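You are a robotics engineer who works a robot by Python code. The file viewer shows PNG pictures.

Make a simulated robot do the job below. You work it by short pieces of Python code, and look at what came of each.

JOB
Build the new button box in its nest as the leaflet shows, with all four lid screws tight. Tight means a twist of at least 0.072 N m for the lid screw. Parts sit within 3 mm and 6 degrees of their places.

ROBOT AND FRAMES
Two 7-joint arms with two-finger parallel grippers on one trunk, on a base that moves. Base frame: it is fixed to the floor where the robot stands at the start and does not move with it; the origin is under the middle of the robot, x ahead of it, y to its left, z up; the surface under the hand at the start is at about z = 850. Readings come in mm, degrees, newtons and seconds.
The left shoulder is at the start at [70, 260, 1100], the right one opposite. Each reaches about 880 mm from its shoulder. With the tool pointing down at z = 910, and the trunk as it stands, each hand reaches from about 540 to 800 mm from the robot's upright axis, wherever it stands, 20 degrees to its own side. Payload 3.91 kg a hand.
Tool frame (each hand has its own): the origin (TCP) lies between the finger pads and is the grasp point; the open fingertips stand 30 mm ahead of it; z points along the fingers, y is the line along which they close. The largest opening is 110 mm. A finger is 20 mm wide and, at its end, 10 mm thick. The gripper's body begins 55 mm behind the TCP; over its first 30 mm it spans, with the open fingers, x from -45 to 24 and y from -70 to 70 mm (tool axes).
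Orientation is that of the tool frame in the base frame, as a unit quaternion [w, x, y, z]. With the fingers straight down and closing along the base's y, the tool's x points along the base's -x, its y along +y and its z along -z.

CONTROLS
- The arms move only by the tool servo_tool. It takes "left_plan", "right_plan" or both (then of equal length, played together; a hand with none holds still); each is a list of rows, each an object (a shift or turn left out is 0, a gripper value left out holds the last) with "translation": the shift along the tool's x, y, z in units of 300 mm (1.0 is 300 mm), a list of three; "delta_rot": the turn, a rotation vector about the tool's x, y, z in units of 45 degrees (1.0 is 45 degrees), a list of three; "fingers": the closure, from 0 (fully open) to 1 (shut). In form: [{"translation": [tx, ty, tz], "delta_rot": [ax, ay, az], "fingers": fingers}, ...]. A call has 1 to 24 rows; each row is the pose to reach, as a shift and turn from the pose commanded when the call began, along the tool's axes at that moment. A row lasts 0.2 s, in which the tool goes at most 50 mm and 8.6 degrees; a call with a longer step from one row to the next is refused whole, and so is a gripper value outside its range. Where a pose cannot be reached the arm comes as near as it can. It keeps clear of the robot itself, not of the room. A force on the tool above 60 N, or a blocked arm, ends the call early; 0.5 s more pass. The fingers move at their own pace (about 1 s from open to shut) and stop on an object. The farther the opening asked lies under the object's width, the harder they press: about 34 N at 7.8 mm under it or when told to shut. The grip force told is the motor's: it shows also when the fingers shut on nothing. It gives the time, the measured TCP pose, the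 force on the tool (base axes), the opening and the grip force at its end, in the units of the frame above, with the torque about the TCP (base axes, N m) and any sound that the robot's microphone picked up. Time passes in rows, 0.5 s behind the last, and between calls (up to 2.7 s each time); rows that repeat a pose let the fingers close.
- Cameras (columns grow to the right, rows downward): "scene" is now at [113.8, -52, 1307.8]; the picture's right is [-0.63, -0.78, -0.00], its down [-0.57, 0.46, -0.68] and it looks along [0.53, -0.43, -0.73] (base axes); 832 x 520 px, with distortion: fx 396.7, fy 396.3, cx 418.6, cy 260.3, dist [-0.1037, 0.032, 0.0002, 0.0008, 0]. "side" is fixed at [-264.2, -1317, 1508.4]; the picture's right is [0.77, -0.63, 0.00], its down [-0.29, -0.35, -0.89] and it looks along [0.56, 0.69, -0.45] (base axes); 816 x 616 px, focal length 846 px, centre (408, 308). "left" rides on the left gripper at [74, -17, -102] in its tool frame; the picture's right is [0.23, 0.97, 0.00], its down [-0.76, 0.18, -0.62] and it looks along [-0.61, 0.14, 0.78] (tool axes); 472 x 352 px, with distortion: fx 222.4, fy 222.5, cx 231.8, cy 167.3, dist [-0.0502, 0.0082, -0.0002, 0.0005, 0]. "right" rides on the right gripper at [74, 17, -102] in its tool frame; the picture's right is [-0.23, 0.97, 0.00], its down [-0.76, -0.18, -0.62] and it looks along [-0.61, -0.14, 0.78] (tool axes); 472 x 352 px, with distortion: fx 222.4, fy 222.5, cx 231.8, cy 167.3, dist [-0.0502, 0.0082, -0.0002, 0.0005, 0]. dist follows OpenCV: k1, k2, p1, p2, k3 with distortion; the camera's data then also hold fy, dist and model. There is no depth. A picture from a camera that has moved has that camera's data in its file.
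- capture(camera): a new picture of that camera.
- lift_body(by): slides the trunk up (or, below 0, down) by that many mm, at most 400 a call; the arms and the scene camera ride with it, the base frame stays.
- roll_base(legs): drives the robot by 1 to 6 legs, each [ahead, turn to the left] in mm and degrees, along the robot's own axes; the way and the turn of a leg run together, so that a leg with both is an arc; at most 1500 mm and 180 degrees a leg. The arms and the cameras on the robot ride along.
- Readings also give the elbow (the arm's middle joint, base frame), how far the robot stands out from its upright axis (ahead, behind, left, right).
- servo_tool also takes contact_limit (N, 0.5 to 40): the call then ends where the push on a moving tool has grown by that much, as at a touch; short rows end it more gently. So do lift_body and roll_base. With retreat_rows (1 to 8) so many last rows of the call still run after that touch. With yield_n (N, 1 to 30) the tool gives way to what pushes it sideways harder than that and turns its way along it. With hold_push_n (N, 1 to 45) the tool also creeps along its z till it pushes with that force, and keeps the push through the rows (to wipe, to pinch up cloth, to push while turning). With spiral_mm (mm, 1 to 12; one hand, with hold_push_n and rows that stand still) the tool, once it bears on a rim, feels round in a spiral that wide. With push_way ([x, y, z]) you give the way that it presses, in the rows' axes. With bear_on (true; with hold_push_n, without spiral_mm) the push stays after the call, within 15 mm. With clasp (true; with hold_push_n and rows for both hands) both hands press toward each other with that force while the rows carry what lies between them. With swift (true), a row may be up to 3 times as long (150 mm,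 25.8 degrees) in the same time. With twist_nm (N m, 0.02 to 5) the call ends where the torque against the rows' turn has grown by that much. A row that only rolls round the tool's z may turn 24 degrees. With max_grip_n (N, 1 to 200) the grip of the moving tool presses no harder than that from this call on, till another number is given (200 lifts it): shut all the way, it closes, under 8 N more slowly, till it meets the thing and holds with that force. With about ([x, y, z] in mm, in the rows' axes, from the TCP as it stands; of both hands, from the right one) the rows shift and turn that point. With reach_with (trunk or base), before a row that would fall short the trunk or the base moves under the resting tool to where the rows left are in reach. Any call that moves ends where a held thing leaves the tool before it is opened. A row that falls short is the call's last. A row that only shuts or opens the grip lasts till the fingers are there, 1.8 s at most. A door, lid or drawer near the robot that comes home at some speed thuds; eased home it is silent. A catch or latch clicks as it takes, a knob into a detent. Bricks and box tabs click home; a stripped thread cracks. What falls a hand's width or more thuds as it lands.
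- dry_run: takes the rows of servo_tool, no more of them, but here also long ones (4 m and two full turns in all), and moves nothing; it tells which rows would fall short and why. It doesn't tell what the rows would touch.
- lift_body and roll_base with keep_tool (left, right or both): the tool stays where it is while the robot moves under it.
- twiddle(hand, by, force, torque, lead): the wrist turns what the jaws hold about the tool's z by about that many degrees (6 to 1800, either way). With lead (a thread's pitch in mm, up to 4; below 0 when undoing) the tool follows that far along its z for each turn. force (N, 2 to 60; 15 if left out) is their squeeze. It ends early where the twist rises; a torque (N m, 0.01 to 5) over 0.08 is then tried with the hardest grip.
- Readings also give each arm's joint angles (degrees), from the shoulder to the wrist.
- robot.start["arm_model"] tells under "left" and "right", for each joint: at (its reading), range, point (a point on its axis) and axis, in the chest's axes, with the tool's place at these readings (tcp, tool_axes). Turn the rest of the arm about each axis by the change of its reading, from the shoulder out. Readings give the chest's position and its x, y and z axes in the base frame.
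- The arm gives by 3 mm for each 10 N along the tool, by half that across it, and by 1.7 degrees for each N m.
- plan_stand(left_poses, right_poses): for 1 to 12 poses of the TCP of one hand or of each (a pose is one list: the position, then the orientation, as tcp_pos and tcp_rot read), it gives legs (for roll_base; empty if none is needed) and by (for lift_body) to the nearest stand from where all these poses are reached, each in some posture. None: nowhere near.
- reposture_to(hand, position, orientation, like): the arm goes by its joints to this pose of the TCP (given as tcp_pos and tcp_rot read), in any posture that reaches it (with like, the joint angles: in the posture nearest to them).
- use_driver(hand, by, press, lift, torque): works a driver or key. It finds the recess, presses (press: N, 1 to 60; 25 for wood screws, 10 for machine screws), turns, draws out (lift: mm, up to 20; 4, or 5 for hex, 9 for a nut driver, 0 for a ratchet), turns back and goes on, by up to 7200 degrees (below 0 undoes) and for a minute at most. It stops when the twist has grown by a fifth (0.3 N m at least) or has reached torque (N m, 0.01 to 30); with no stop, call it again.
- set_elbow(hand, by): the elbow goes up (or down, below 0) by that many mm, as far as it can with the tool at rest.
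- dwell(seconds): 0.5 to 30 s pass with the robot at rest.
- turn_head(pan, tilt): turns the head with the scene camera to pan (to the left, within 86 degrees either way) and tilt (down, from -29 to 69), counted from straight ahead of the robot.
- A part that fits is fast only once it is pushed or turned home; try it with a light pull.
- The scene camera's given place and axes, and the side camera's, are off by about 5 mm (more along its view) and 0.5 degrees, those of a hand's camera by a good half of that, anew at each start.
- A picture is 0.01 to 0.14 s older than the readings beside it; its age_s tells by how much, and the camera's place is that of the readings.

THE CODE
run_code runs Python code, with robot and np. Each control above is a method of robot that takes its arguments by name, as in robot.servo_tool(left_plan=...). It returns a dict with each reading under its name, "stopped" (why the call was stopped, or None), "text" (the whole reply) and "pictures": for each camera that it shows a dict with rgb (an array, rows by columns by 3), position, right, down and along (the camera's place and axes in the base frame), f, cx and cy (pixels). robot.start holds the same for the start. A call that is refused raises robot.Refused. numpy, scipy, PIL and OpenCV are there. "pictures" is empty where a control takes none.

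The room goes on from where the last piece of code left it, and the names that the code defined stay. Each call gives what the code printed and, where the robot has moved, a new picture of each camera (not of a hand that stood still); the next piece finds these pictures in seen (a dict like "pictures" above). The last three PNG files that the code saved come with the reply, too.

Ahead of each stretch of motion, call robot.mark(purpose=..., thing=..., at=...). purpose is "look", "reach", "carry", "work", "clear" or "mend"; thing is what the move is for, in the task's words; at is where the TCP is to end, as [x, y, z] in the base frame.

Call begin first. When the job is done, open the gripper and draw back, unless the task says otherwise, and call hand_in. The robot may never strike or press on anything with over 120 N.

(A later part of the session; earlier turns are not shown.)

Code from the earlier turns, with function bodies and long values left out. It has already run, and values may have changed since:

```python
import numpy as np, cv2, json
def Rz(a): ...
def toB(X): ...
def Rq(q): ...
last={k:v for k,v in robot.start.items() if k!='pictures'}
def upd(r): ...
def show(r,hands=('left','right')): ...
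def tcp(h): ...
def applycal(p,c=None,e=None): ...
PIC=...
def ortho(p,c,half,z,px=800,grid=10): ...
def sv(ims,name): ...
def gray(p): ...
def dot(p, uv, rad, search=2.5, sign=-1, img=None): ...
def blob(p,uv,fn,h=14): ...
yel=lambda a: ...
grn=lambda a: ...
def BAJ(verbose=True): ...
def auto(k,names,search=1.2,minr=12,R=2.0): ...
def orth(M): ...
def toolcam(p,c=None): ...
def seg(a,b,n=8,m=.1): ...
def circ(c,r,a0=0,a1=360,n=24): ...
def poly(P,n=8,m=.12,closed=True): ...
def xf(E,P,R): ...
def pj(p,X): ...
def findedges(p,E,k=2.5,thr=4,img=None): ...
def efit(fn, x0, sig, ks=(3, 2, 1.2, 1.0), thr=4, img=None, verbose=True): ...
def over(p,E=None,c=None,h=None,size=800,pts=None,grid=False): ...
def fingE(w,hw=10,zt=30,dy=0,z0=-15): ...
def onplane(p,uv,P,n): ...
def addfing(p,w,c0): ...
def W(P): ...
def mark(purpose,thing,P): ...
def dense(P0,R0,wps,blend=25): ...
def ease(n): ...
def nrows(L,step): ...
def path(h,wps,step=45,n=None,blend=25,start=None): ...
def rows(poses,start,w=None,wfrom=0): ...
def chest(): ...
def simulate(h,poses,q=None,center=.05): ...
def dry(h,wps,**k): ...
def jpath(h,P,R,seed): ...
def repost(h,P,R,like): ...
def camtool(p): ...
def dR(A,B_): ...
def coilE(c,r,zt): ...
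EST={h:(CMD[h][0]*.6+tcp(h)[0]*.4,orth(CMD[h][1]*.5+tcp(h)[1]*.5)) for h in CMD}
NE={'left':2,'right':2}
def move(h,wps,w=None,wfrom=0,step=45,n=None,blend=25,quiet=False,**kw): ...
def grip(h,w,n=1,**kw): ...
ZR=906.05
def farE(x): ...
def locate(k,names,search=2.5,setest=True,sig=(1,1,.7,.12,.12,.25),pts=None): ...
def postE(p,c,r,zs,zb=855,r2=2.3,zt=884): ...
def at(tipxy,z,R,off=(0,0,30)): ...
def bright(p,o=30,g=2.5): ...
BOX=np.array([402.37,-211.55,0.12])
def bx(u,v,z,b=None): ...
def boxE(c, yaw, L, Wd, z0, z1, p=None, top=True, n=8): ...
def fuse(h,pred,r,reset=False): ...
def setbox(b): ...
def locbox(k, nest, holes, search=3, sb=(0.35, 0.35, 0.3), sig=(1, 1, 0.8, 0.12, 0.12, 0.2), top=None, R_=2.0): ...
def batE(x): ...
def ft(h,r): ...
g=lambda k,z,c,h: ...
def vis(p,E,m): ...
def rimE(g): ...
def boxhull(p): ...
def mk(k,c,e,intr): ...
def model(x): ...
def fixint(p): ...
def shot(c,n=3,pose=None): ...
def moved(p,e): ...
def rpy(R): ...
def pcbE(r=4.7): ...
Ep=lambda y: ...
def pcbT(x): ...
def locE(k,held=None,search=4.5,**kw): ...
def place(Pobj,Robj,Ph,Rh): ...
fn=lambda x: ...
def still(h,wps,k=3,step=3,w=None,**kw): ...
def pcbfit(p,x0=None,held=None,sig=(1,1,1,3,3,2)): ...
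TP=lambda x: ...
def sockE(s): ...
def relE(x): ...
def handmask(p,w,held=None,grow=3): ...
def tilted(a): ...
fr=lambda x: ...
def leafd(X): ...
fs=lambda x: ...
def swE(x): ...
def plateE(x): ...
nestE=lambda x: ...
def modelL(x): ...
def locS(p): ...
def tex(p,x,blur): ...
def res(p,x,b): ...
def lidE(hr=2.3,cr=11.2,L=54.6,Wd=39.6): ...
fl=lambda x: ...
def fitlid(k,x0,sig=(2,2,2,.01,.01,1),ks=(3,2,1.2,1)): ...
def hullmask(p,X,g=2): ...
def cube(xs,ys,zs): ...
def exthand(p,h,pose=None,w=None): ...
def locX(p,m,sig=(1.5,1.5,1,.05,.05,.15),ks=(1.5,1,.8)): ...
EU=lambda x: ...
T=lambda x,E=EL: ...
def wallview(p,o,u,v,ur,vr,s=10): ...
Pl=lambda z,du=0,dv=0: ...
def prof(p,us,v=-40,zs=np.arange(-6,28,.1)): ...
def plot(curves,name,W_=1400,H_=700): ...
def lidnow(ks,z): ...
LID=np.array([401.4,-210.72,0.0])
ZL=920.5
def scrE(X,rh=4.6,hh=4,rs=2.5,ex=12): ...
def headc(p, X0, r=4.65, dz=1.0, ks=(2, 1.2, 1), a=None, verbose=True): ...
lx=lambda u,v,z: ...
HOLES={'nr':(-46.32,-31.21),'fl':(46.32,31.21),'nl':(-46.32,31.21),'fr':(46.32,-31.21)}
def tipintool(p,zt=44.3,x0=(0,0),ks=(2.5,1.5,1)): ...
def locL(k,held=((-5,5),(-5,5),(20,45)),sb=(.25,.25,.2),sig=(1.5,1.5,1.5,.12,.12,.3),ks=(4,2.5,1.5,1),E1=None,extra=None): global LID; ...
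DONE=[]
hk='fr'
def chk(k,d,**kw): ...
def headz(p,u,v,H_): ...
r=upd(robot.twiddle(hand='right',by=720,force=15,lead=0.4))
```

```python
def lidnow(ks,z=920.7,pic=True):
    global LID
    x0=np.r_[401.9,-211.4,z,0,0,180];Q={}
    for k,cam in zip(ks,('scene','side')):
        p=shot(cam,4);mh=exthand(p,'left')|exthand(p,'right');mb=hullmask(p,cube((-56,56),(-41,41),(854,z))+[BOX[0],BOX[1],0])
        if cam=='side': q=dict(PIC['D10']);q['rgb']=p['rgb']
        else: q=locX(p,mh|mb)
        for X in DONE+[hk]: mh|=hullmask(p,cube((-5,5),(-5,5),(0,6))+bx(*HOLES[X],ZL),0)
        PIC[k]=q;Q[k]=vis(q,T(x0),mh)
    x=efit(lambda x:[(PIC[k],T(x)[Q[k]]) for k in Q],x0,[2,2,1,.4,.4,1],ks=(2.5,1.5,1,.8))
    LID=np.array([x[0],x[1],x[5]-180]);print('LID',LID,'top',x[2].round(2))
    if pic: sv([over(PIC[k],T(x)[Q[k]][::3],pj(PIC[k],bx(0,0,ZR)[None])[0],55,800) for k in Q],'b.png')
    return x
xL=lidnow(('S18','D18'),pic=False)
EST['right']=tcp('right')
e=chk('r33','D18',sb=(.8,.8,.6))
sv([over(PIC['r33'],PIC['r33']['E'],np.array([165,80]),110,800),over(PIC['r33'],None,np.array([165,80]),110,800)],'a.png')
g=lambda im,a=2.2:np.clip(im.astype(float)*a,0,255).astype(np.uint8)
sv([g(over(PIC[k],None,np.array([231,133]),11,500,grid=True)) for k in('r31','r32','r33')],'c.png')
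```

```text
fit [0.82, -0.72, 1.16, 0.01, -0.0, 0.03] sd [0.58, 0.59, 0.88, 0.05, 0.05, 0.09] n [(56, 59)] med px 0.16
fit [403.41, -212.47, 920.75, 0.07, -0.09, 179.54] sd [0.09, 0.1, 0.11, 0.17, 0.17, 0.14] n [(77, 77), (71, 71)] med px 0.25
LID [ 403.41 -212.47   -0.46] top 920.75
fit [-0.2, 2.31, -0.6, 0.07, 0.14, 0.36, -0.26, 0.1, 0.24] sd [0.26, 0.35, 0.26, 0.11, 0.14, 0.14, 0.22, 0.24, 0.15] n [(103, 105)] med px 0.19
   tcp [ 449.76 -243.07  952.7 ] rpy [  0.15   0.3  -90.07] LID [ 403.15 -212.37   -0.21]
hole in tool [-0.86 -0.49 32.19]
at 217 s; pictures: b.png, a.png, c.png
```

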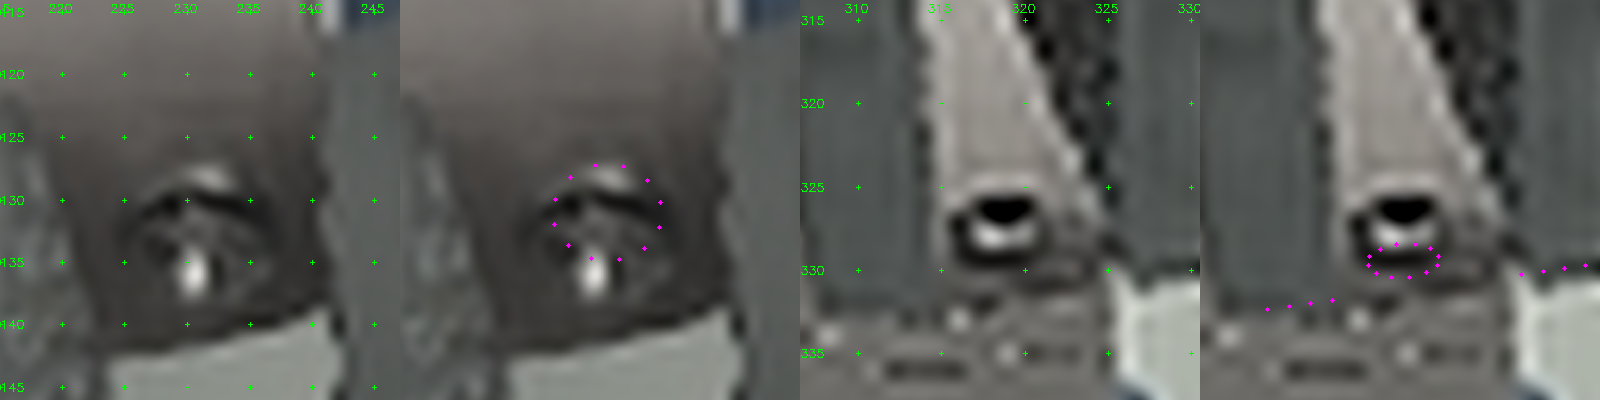

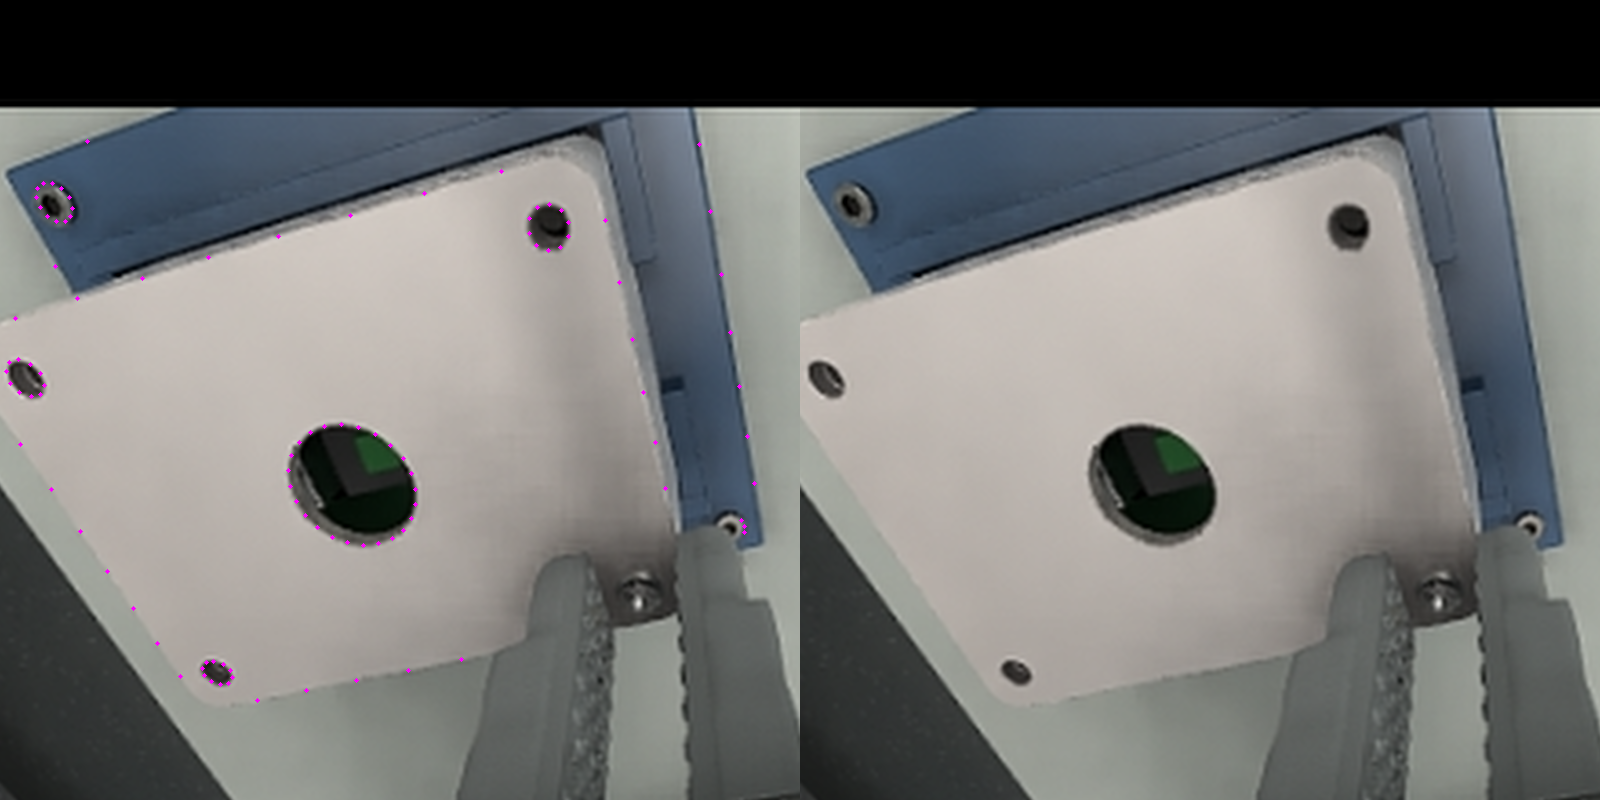

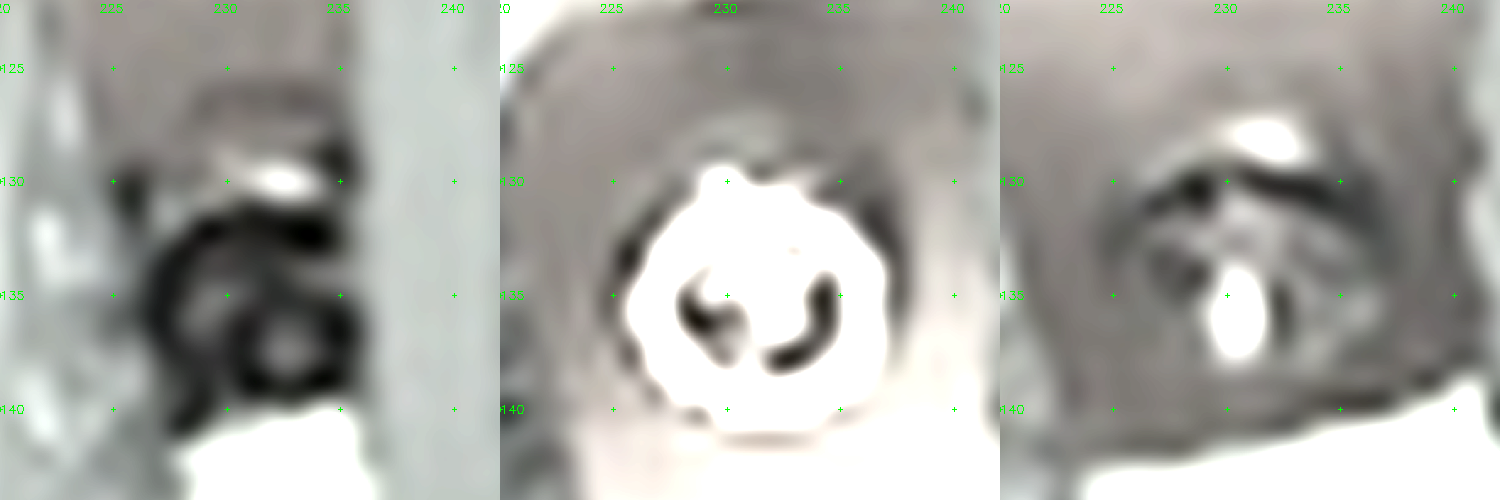

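```python
def tz(r,h='right',n=5):
    v=[r[h+'_torque'][2]]
    for i in range(n):
        c=robot.capture(camera='side')
        if h+'_torque' in c: v.append(c[h+'_torque'][2])
    return v
def roll(h,deg,per=12,lead=0.,dz=0.,fingers=None,pre=None,**kw):
    n=int(np.ceil(abs(deg)/per));a=np.arange(1,n+1)*deg/n
    rw=[{'translation':[0,0,(lead*x/360+dz*x/deg)/300],'delta_rot':[0,0,x/45]} for x in a]
    if fingers is not None:
        for d in rw: d['fingers']=fingers
        rw=[{'fingers':fingers}]+rw
    R0=tcp(h)[1];q0=last[h+'_joint angles'][6]
    r=upd(robot.servo_tool(**{h+'_plan':rw},**kw));show(r,(h,));EST[h]=tcp(h);NE[h]=1
    print('   rolled',round(last[h+'_joint angles'][6]-q0,1),'tz',tz(r,h));return r
r=roll('right',250,per=12,lead=.5,fingers=1,max_grip_n=15,twist_nm=0.05)
```

```text
t 220.5 stopped: stopped in row 9 (right hand): the torque grew by the amount asked; the commanded pose is now the measured one chest [25.5, -99.2, 1282.9]
  right [ 449.43 -243.65  952.5 ] rpy [-0.26, 0.19, -173.62] F [-0.08  0.95  0.8 ] T [0.0, 0.06, 0.0] w 8.0 gf 24.9 q [93, 0, -109, 105, -71, -2, -13]
   right joints allow a turn about the tool's z of : [180.0, -170.0]
   stopped in row 9 (right hand) : the torque grew by the amount asked; the commanded pose is now the measured one
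   rolled 83.1 tz [0.0]
at 220 s; pictures: scene, right, side
```

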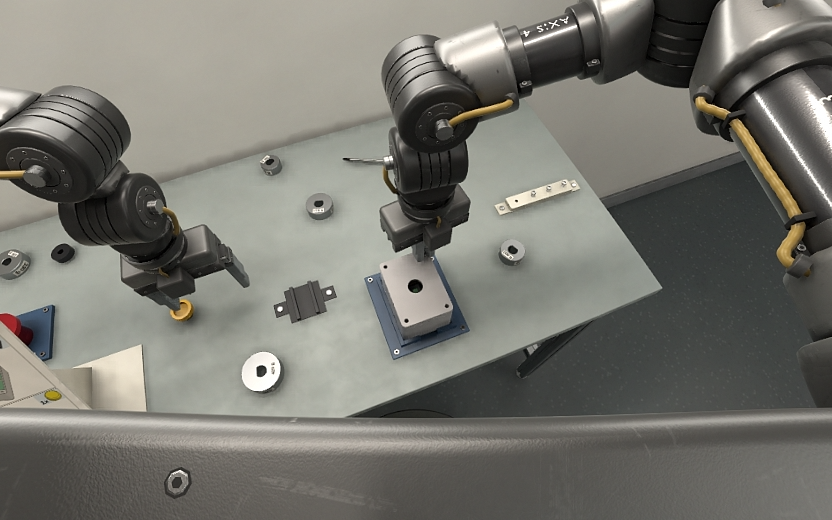

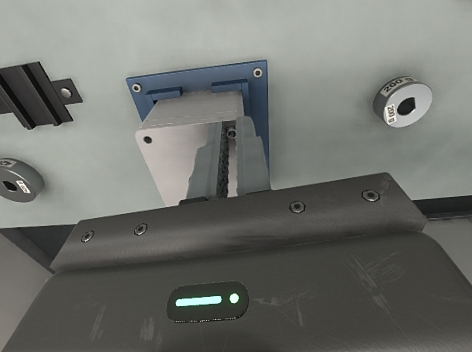

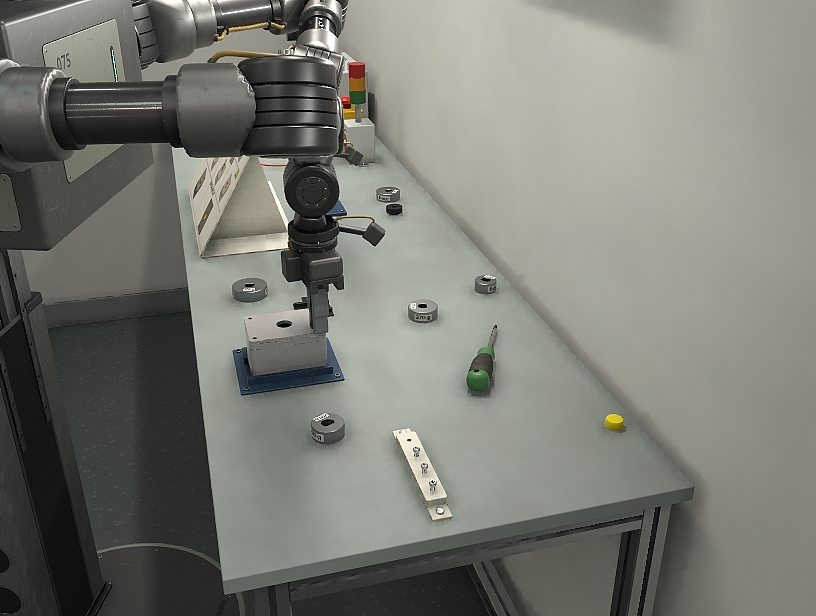

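```python
def tz(r,h='right'): return r[h+'_torque'][2]
r=roll('right',12,per=4,twist_nm=0.11)
PIC['r34']=shot('right',4);PIC['D19']=shot('side',4)
sv([g(over(PIC['r34'],None,np.array([231,133]),16,600,grid=True)),over(PIC['D19'],None,np.array([319,328]),16,600,grid=True)],'c.png')
```

```text
t 221.4 stopped: None chest [24.9, -98.7, 1283.2]
  right [ 449.43 -243.65  952.5 ] rpy [0.0, 0.0, 173.97] F [ 0.19 -0.68  1.2 ] T [0.05, -0.04, 0.01] w 8.0 gf 24.5 q [95, 0, -111, 106, -68, -1, 0]
   right joints allow a turn about the tool's z of : [170.0, -180.0]
   rolled 12.9 tz 0.01
at 221 s; pictures: scene, right, side, c.png
```

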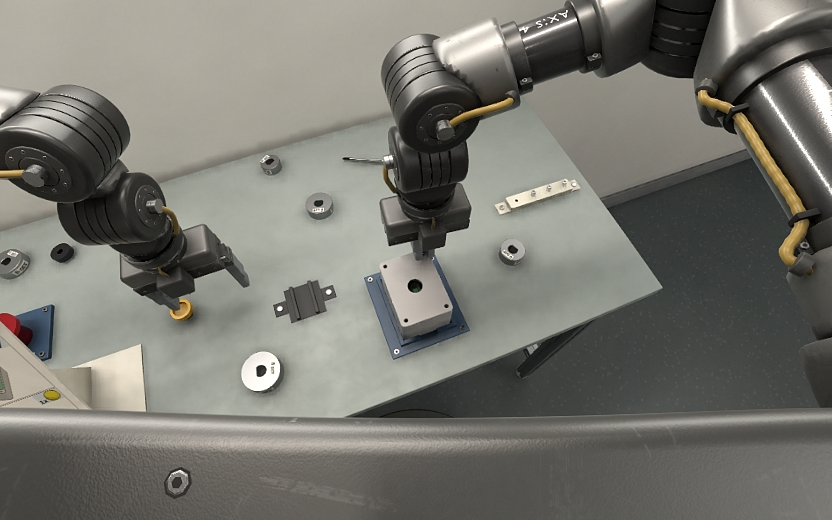

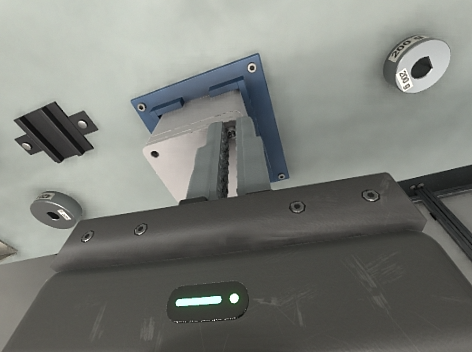

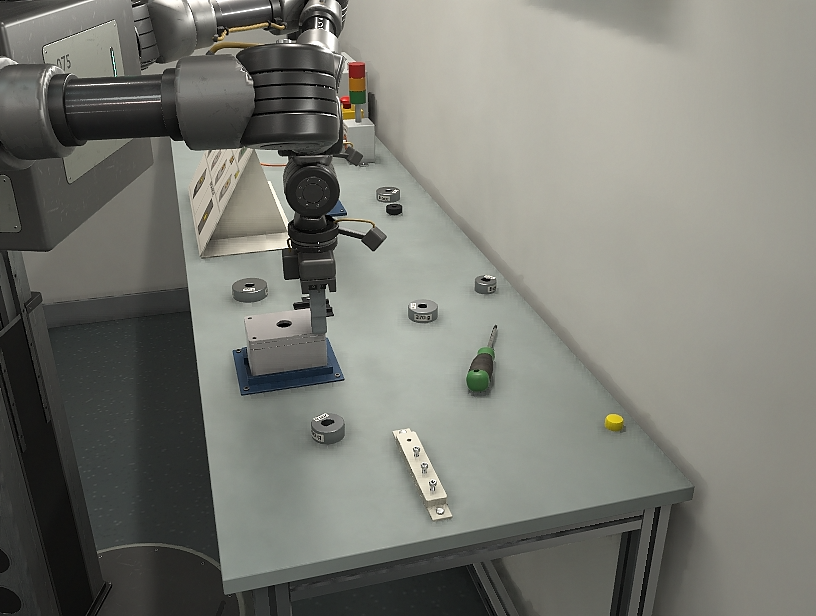

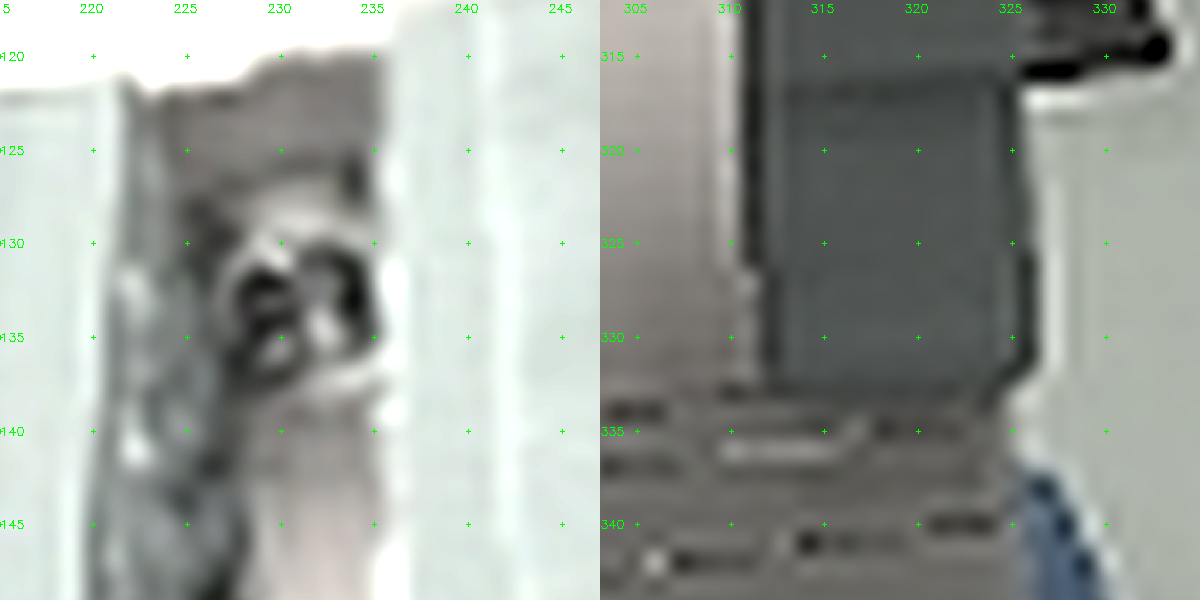

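```python
r=roll('right',156,per=12,lead=.5,twist_nm=0.09)
PIC['r35']=shot('right',4);PIC['D20']=shot('side',4)
sv([g(over(PIC['r34'],None,np.array([231,133]),12,500,grid=True)),g(over(PIC['r35'],None,np.array([231,133]),12,500,grid=True),1.5),over(PIC['D20'],None,np.array([319,328]),16,500,grid=True)],'c.png')
```

```text
t 225.1 stopped: None chest [24.1, -98.9, 1285.3]
  right [ 449.3 -243.6  952.5] rpy [0.0, -0.11, 18.47] F [-0.93  0.14  0.7 ] T [0.01, 0.0, 0.05] w 7.9 gf 24.0 q [94, 0, -110, 105, -70, -2, 155]
   right joints allow a turn about the tool's z of : [20.0, -340.0]
   rolled 155.3 tz 0.05
at 225 s; pictures: scene, right, side, c.png
```

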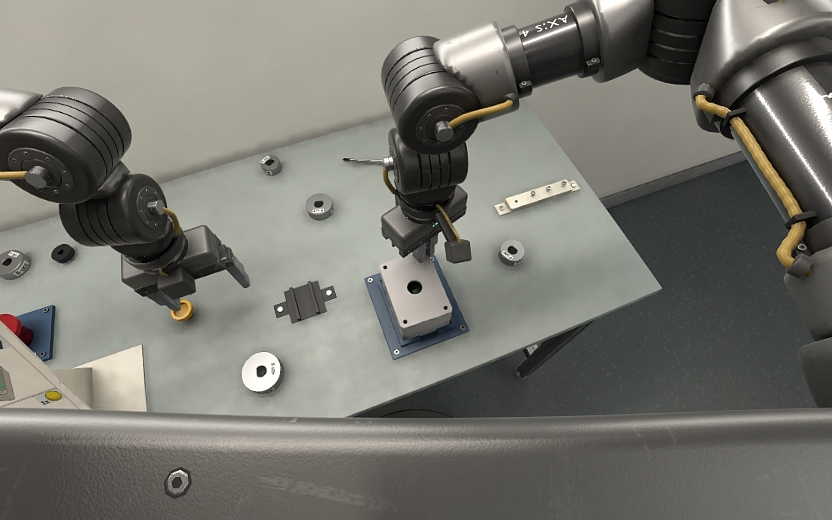

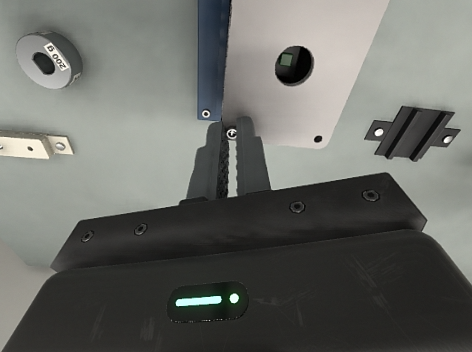

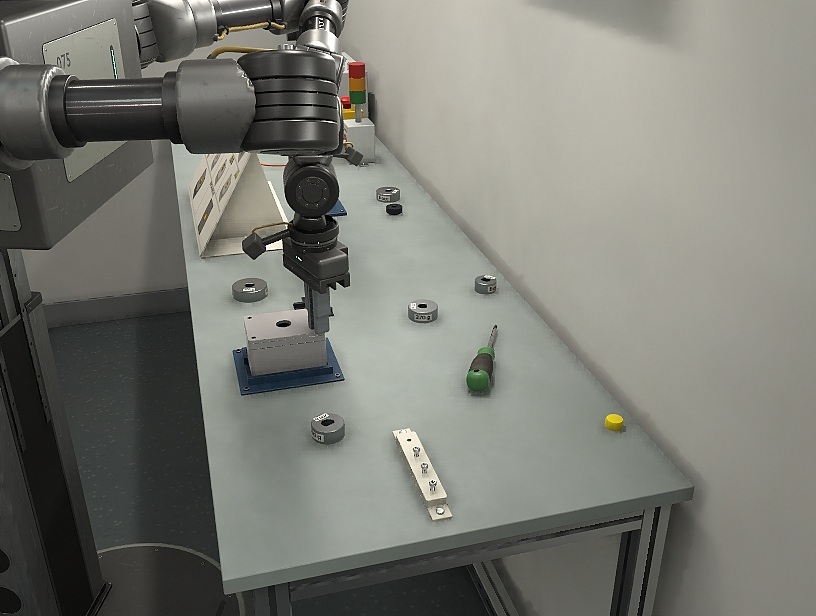

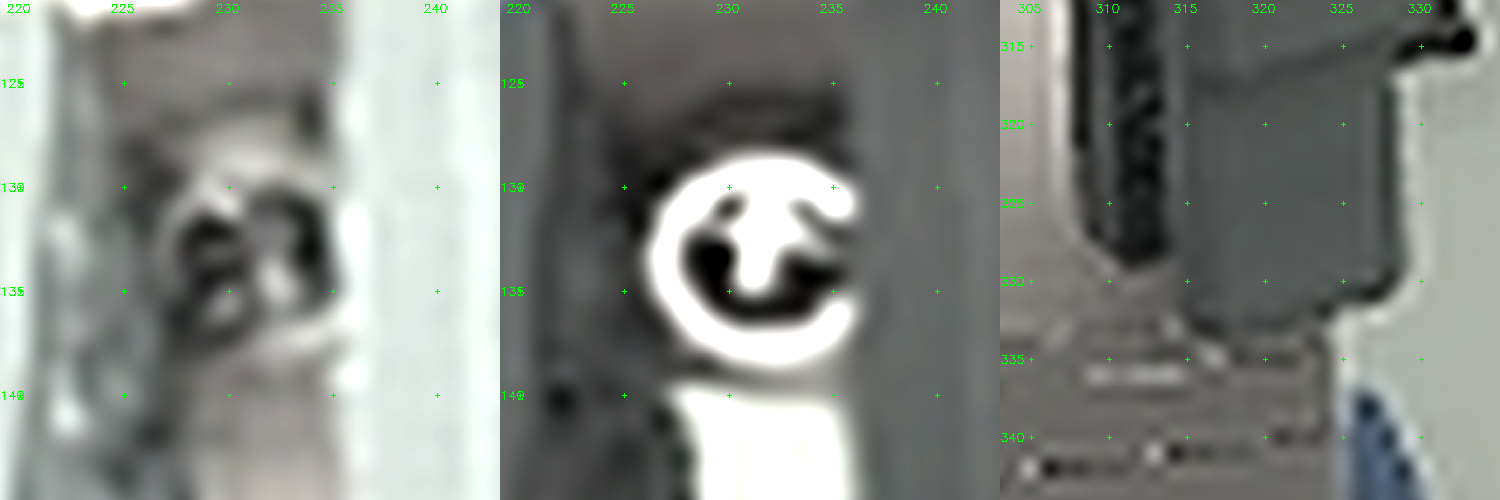

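```python
def tavg(h='right',n=4):
    v=[last[h+'_torque']];F=[]
    for i in range(n): r=upd(robot.dwell(seconds=.5));v.append(r[h+'_torque']);F.append(r[h+'_mean force'])
    print('   torques z',[a[2] for a in v],'mean',np.mean(v,0).round(3).tolist(),'F',toB(np.mean(F,0)));return np.mean(v,0)[2]
tavg()
xL=lidnow(('S20','D20'),pic=False)
q=locL('r35',sb=(.6,.6,.5));P,R=EST['right'];print('hole in tool',R.T@(lx(*HOLES[hk],ZL)-P),headz(q,232.1,133.5,lx(*HOLES[hk],ZL)))
H_=lx(*HOLES[hk],ZL)
sv([over(q,np.vstack([circ(H_,4.7,n=20),circ(H_+[0,0,4],3.7,n=16)]),np.array([231,133]),12,600),over(q,q['E'],size=600)],'c.png')
```

```text
torques z [0.05, -0.02, 0.01, 0.04, -0.04] mean [0.0, 0.006, 0.008] F [-0.22 -0.25  0.44]
fit [0.9, -0.82, 0.54, 0.01, 0.01, 0.05] sd [0.58, 0.58, 0.79, 0.05, 0.05, 0.1] n [(53, 58)] med px 0.19
fit [402.0, -211.35, 920.84, -0.0, -0.13, 179.17] sd [0.1, 0.09, 0.12, 0.16, 0.18, 0.15] n [(76, 76), (62, 66)] med px 0.22
LID [ 402.   -211.35   -0.83] top 920.84
fit [-1.53, 0.45, -0.29, 0.08, -0.14, -0.07, 0.0, 0.3, -0.1] sd [0.34, 0.27, 0.25, 0.14, 0.16, 0.14, 0.29, 0.25, 0.18] n [(68, 68)] med px 0.14
   tcp [ 447.76 -243.14  952.21] rpy [ 0.04 -0.27 18.4 ] LID [ 402.   -211.04   -0.93]
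hole in tool [ 0.06  0.1  31.71] (np.float64(4.66), np.float64(0.02))
at 227 s; pictures: scene, side, c.png
```

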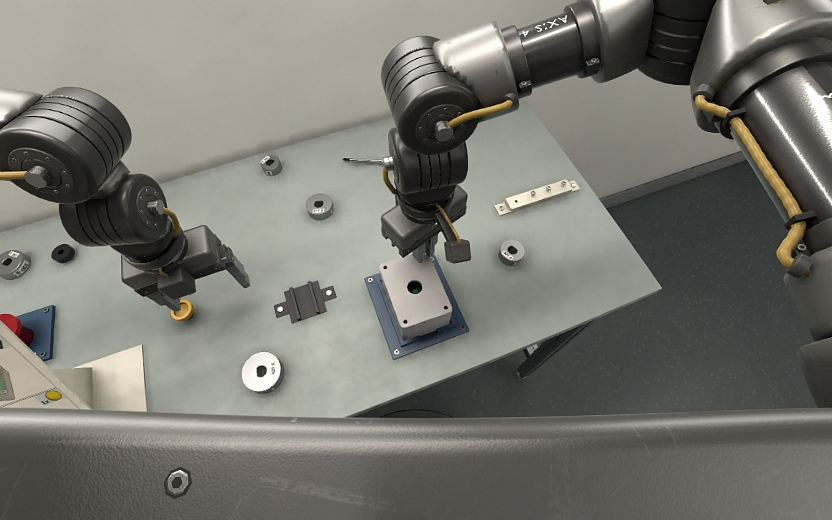

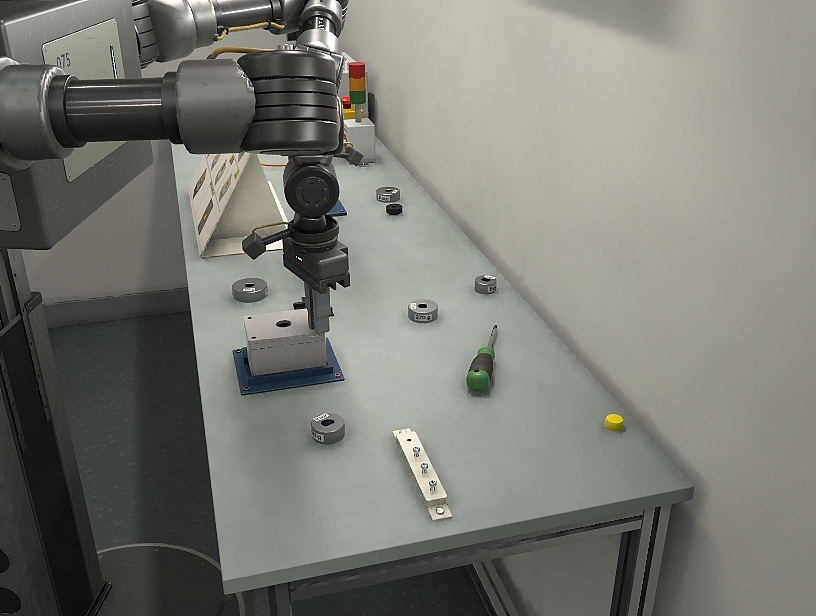

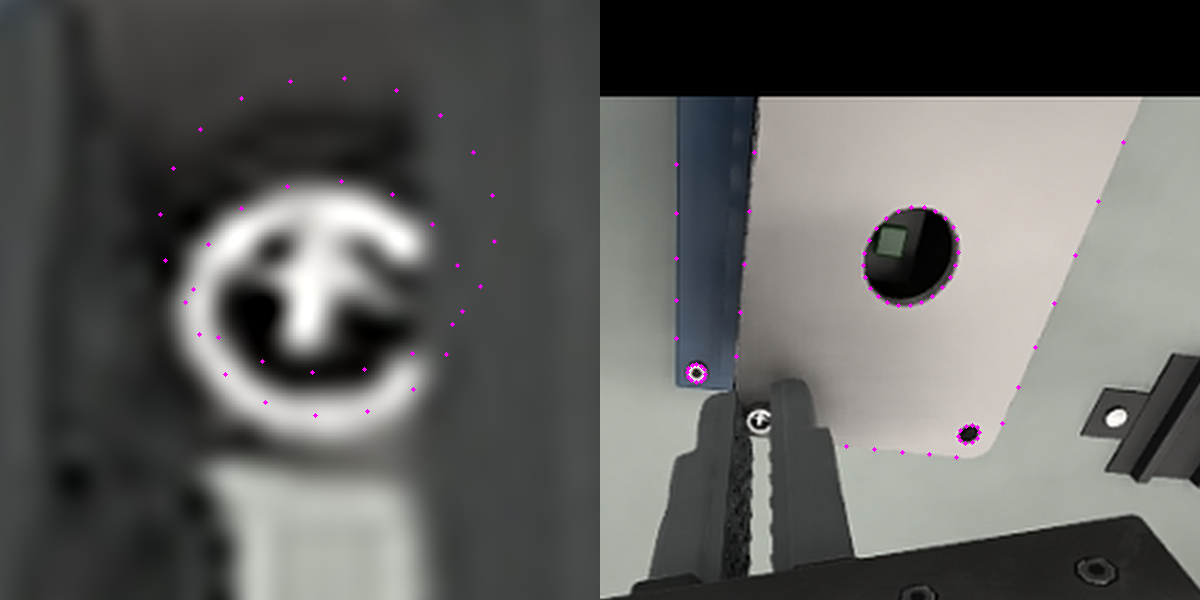

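```python
P,R=EST['right']
r=still('right',[(P+[0,0,2.0],R)],k=2,step=1.2)
xL=lidnow(('S21','D21'),pic=False)
e=chk('r36','D21',sb=(.6,.6,.5),sig=(1.5,1.5,2,.6,.6,.3))
sv([np.vstack([wallview(PIC[k],bx(0,-40,ZR),[1,0,0],[0,0,1],(-65,65),(-50,45),6) for k in('D20','D21')])],'c.png')
```

```text
t 228.0 stopped: None chest [24.1, -98.6, 1285.3]
  right [ 448.36 -243.46  952.8 ] rpy [0.24, -0.22, 18.36] F [-0.4   0.92 -3.1 ] T [0.02, -0.03, 0.02] w 7.9 gf 24.0 q [94, 0, -110, 106, -70, -2, 155]
   left_mean force : [-0.18, 0.03, -0.15]
   right_mean force : [0.36, 1.75, -2.58]
   right joints allow a turn about the tool's z of : [20.0, -340.0]
   F [-0.36  1.75 -2.58] T(Nmm) [ 30.27 -19.59  20.  ] contact at (n,t) from TCP ~ [ -7.59 -11.73]
fit [0.98, -0.7, 0.7, 0.01, 0.01, 0.09] sd [0.59, 0.58, 0.84, 0.05, 0.05, 0.11] n [(50, 58)] med px 0.19
fit [401.47, -211.87, 921.46, -0.03, 0.49, 179.4] sd [0.09, 0.09, 0.11, 0.16, 0.19, 0.14] n [(76, 76), (62, 66)] med px 0.21
LID [ 401.47 -211.87   -0.6 ] top 921.46
fit [0.81, -0.4, -2.11, 0.11, 0.22, -0.16, 0.94, 0.19, 0.07] sd [0.47, 0.48, 0.35, 0.26, 0.21, 0.13, 0.39, 0.38, 0.17] n [(68, 68)] med px 0.1
   tcp [ 448.58 -243.55  952.1 ] rpy [ 0.21 -0.1  18.25] LID [ 402.42 -211.68   -0.52]
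hole in tool [ 0.1   0.15 31.6 ]
at 228 s; pictures: scene, side, b.png, c.png
```

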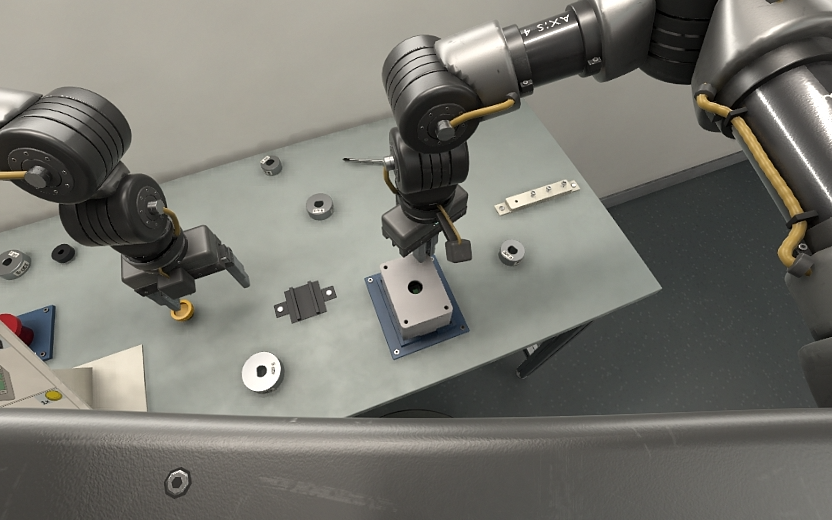

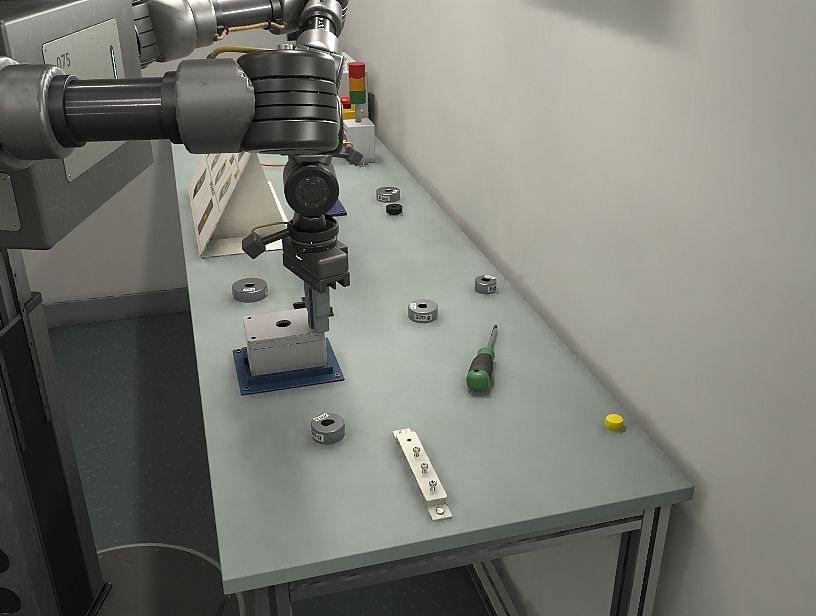

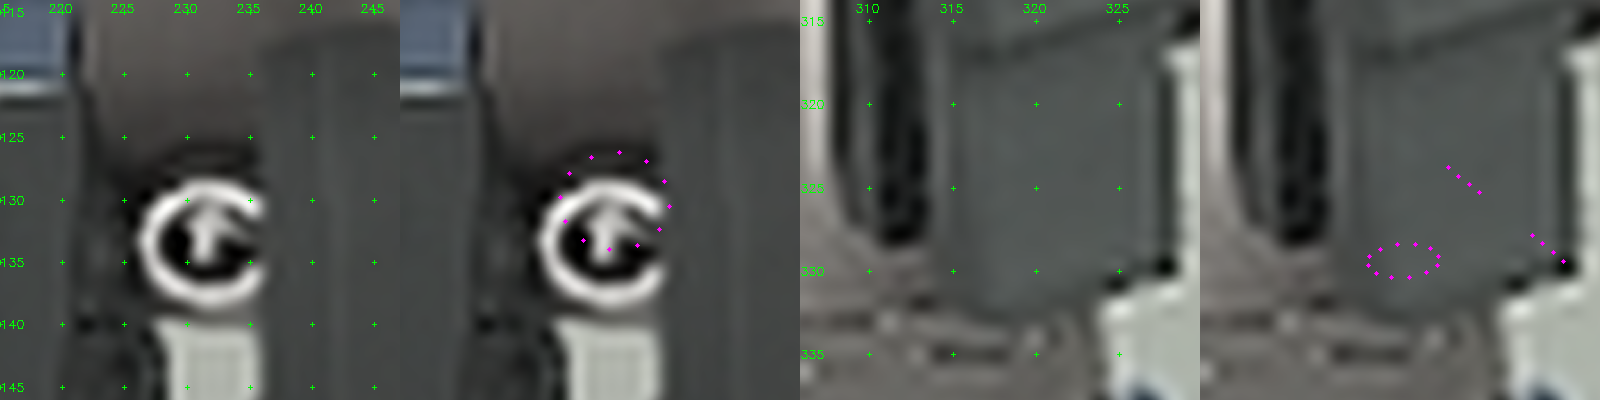

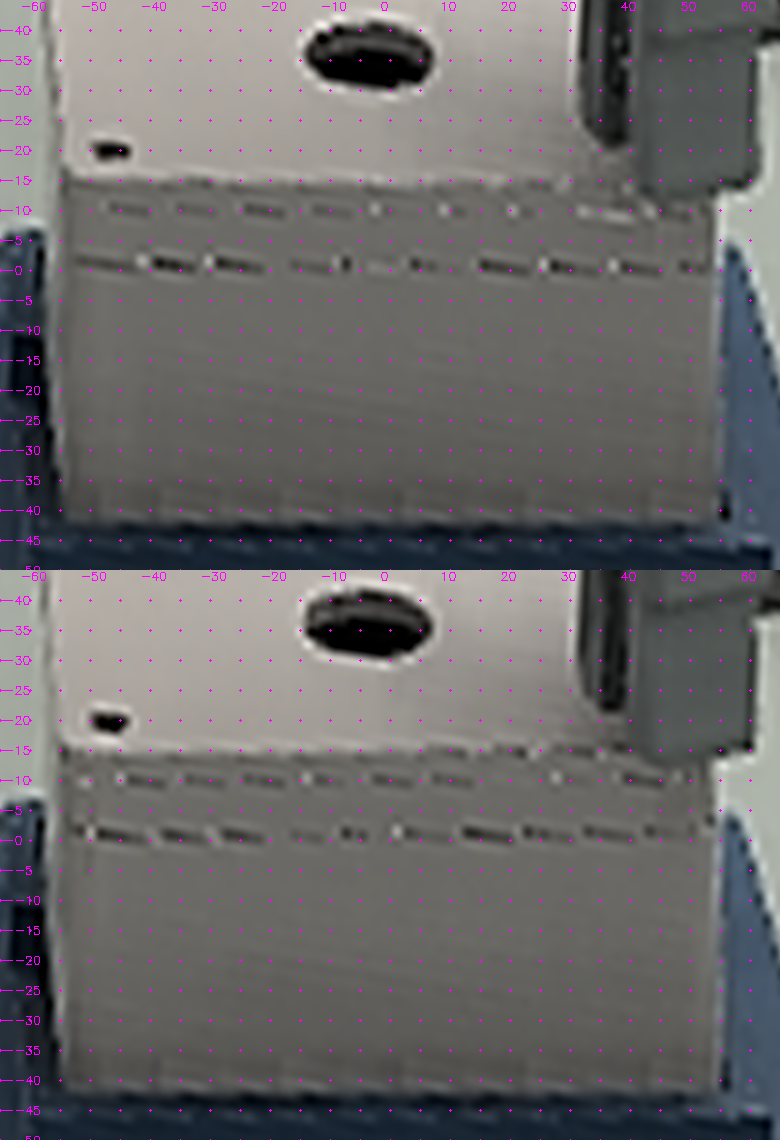

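```python
def back(h,deg,dz=0.,w=16,dxy=(0,0)):
    f=1-w/110;n=int(np.ceil(abs(deg)/23.9));tr=[dxy[0]/300,dxy[1]/300,dz/300]
    rw=([{'translation':[0,0,dz/300]}] if dz>.5 else [])+[{'translation':[0,0,dz/300 if dz>.5 else 0],'fingers':f}]+[{'translation':tr,'delta_rot':[0,0,-deg*(i+1)/n/45],'fingers':f} for i in range(n)]
    r=upd(robot.servo_tool(**{h+'_plan':rw}));show(r,(h,));EST[h]=tcp(h);return r
r=back('right',262,dz=2.0)
r=grip('right',4.6,max_grip_n=15)
PIC['r37']=shot('right',4)
r=roll('right',240,per=10,lead=.5,twist_nm=0.08)
PIC['r38']=shot('right',4)
sv([g(over(PIC[k],None,np.array([231,133]),12,500,grid=True),1.6) for k in('r37','r38')],'c.png')
```

```text
t 231.3 stopped: None chest [24.0, -98.7, 1285.0]
  right [ 449.61 -242.81  951.1 ] rpy [0.14, 0.18, -79.51] F [-0.3  0.2 -1. ] T [-0.01, 0.02, -0.01] w 15.8 gf 0.0 q [106, -7, -128, 108, -48, 5, -101]
   right joints allow a turn about the tool's z of : [280.0, -80.0]
t 232.3 stopped: None chest [23.9, -98.7, 1285.0]
  right [ 449.73 -242.32  951.1 ] rpy [-0.02, 0.16, -79.51] F [-0.5  -0.11  0.1 ] T [0.0, -0.01, 0.02] w 7.7 gf 21.7 q [106, -7, -128, 107, -48, 5, -101]
   left_mean force : [-0.11, -0.14, -0.1]
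   right_mean force : [-0.3, -0.01, 0.14]
   right joints allow a turn about the tool's z of : [280.0, -80.0]
t 239.8 stopped: stopped in row 20 (right hand): the torque grew by the amount asked; the commanded pose is now the measured one chest [24.8, -98.3, 1284.4]
  right [ 449.64 -243.12  951.1 ] rpy [-0.06, -0.1, 87.73] F [ 0.23 -0.77  1.7 ] T [0.01, 0.02, 0.0] w 7.6 gf 21.6 q [94, 0, -110, 105, -70, -1, 86]
   right joints allow a turn about the tool's z of : [90.0, -270.0]
   stopped in row 20 (right hand) : the torque grew by the amount asked; the commanded pose is now the measured one
   rolled 186.9 tz 0.0
at 240 s; pictures: scene, right, side, c.png
```

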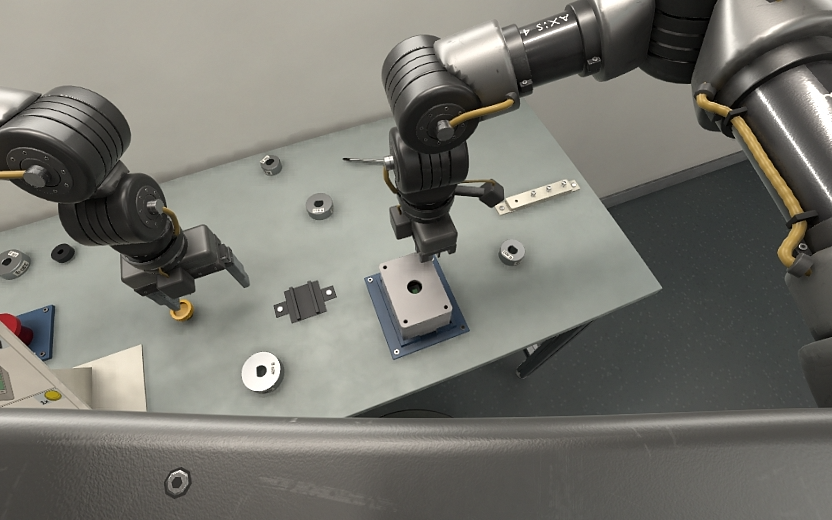

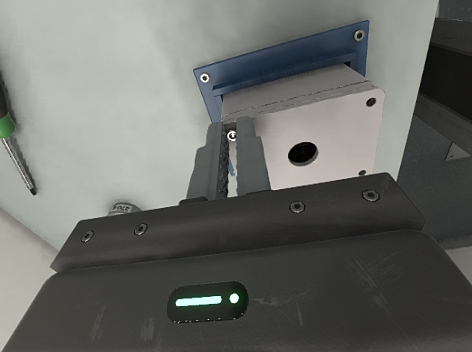

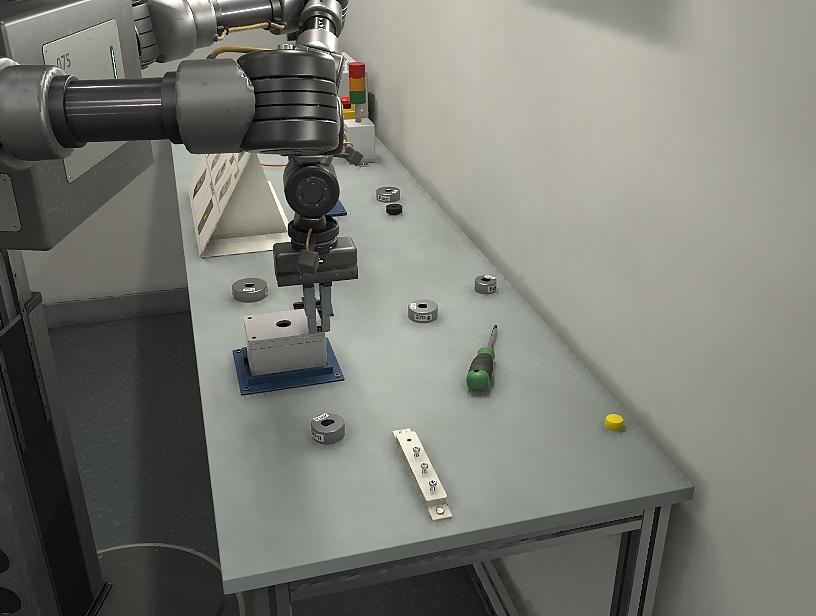

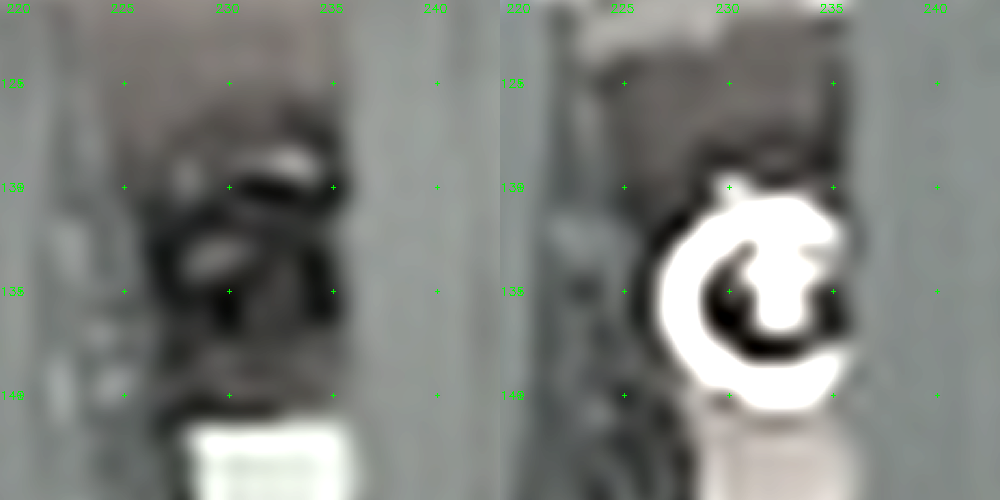

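```python
r=roll('right',9,per=3,dz=-.3)
tavg(n=5)
xL=lidnow(('S22','D22'),pic=False)
e=chk('r39','D22',sb=(.6,.6,.5))
```

```text
t 240.6 stopped: None chest [24.7, -98.3, 1284.4]
  right [ 448.54 -245.12  952.  ] rpy [0.0, 0.0, 78.94] F [-1.51  0.22  0.5 ] T [0.0, 0.04, 0.08] w 7.8 gf 22.3 q [93, 0, -109, 105, -71, -2, 94]
   right joints allow a turn about the tool's z of : [80.0, -280.0]
   rolled 8.3 tz 0.08
   torques z [0.08, 0.0, 0.02, 0.01, 0.04, 0.02] mean [0.008, 0.025, 0.028] F [-0.99  0.09  0.26]
fit [0.83, -0.95, 0.18, 0.01, 0.0, -0.01] sd [0.58, 0.59, 0.75, 0.05, 0.05, 0.1] n [(54, 59)] med px 0.27
fit [402.12, -211.3, 920.83, -0.03, -0.09, 179.22] sd [0.09, 0.1, 0.11, 0.16, 0.17, 0.14] n [(80, 80), (62, 67)] med px 0.23
LID [ 402.12 -211.3    -0.78] top 920.83
fit [-0.61, 1.34, 0.65, -0.02, -0.02, 0.29, -0.01, 1.85, 0.0] sd [0.24, 0.19, 0.24, 0.1, 0.11, 0.09, 0.19, 0.17, 0.13] n [(91, 95)] med px 0.22
   tcp [ 447.93 -243.79  952.65] rpy [-0.02  0.01 79.23] LID [ 402.11 -209.46   -0.77]
hole in tool [-2.47  0.41 32.15]
at 243 s; pictures: scene, right, side, b.png
```

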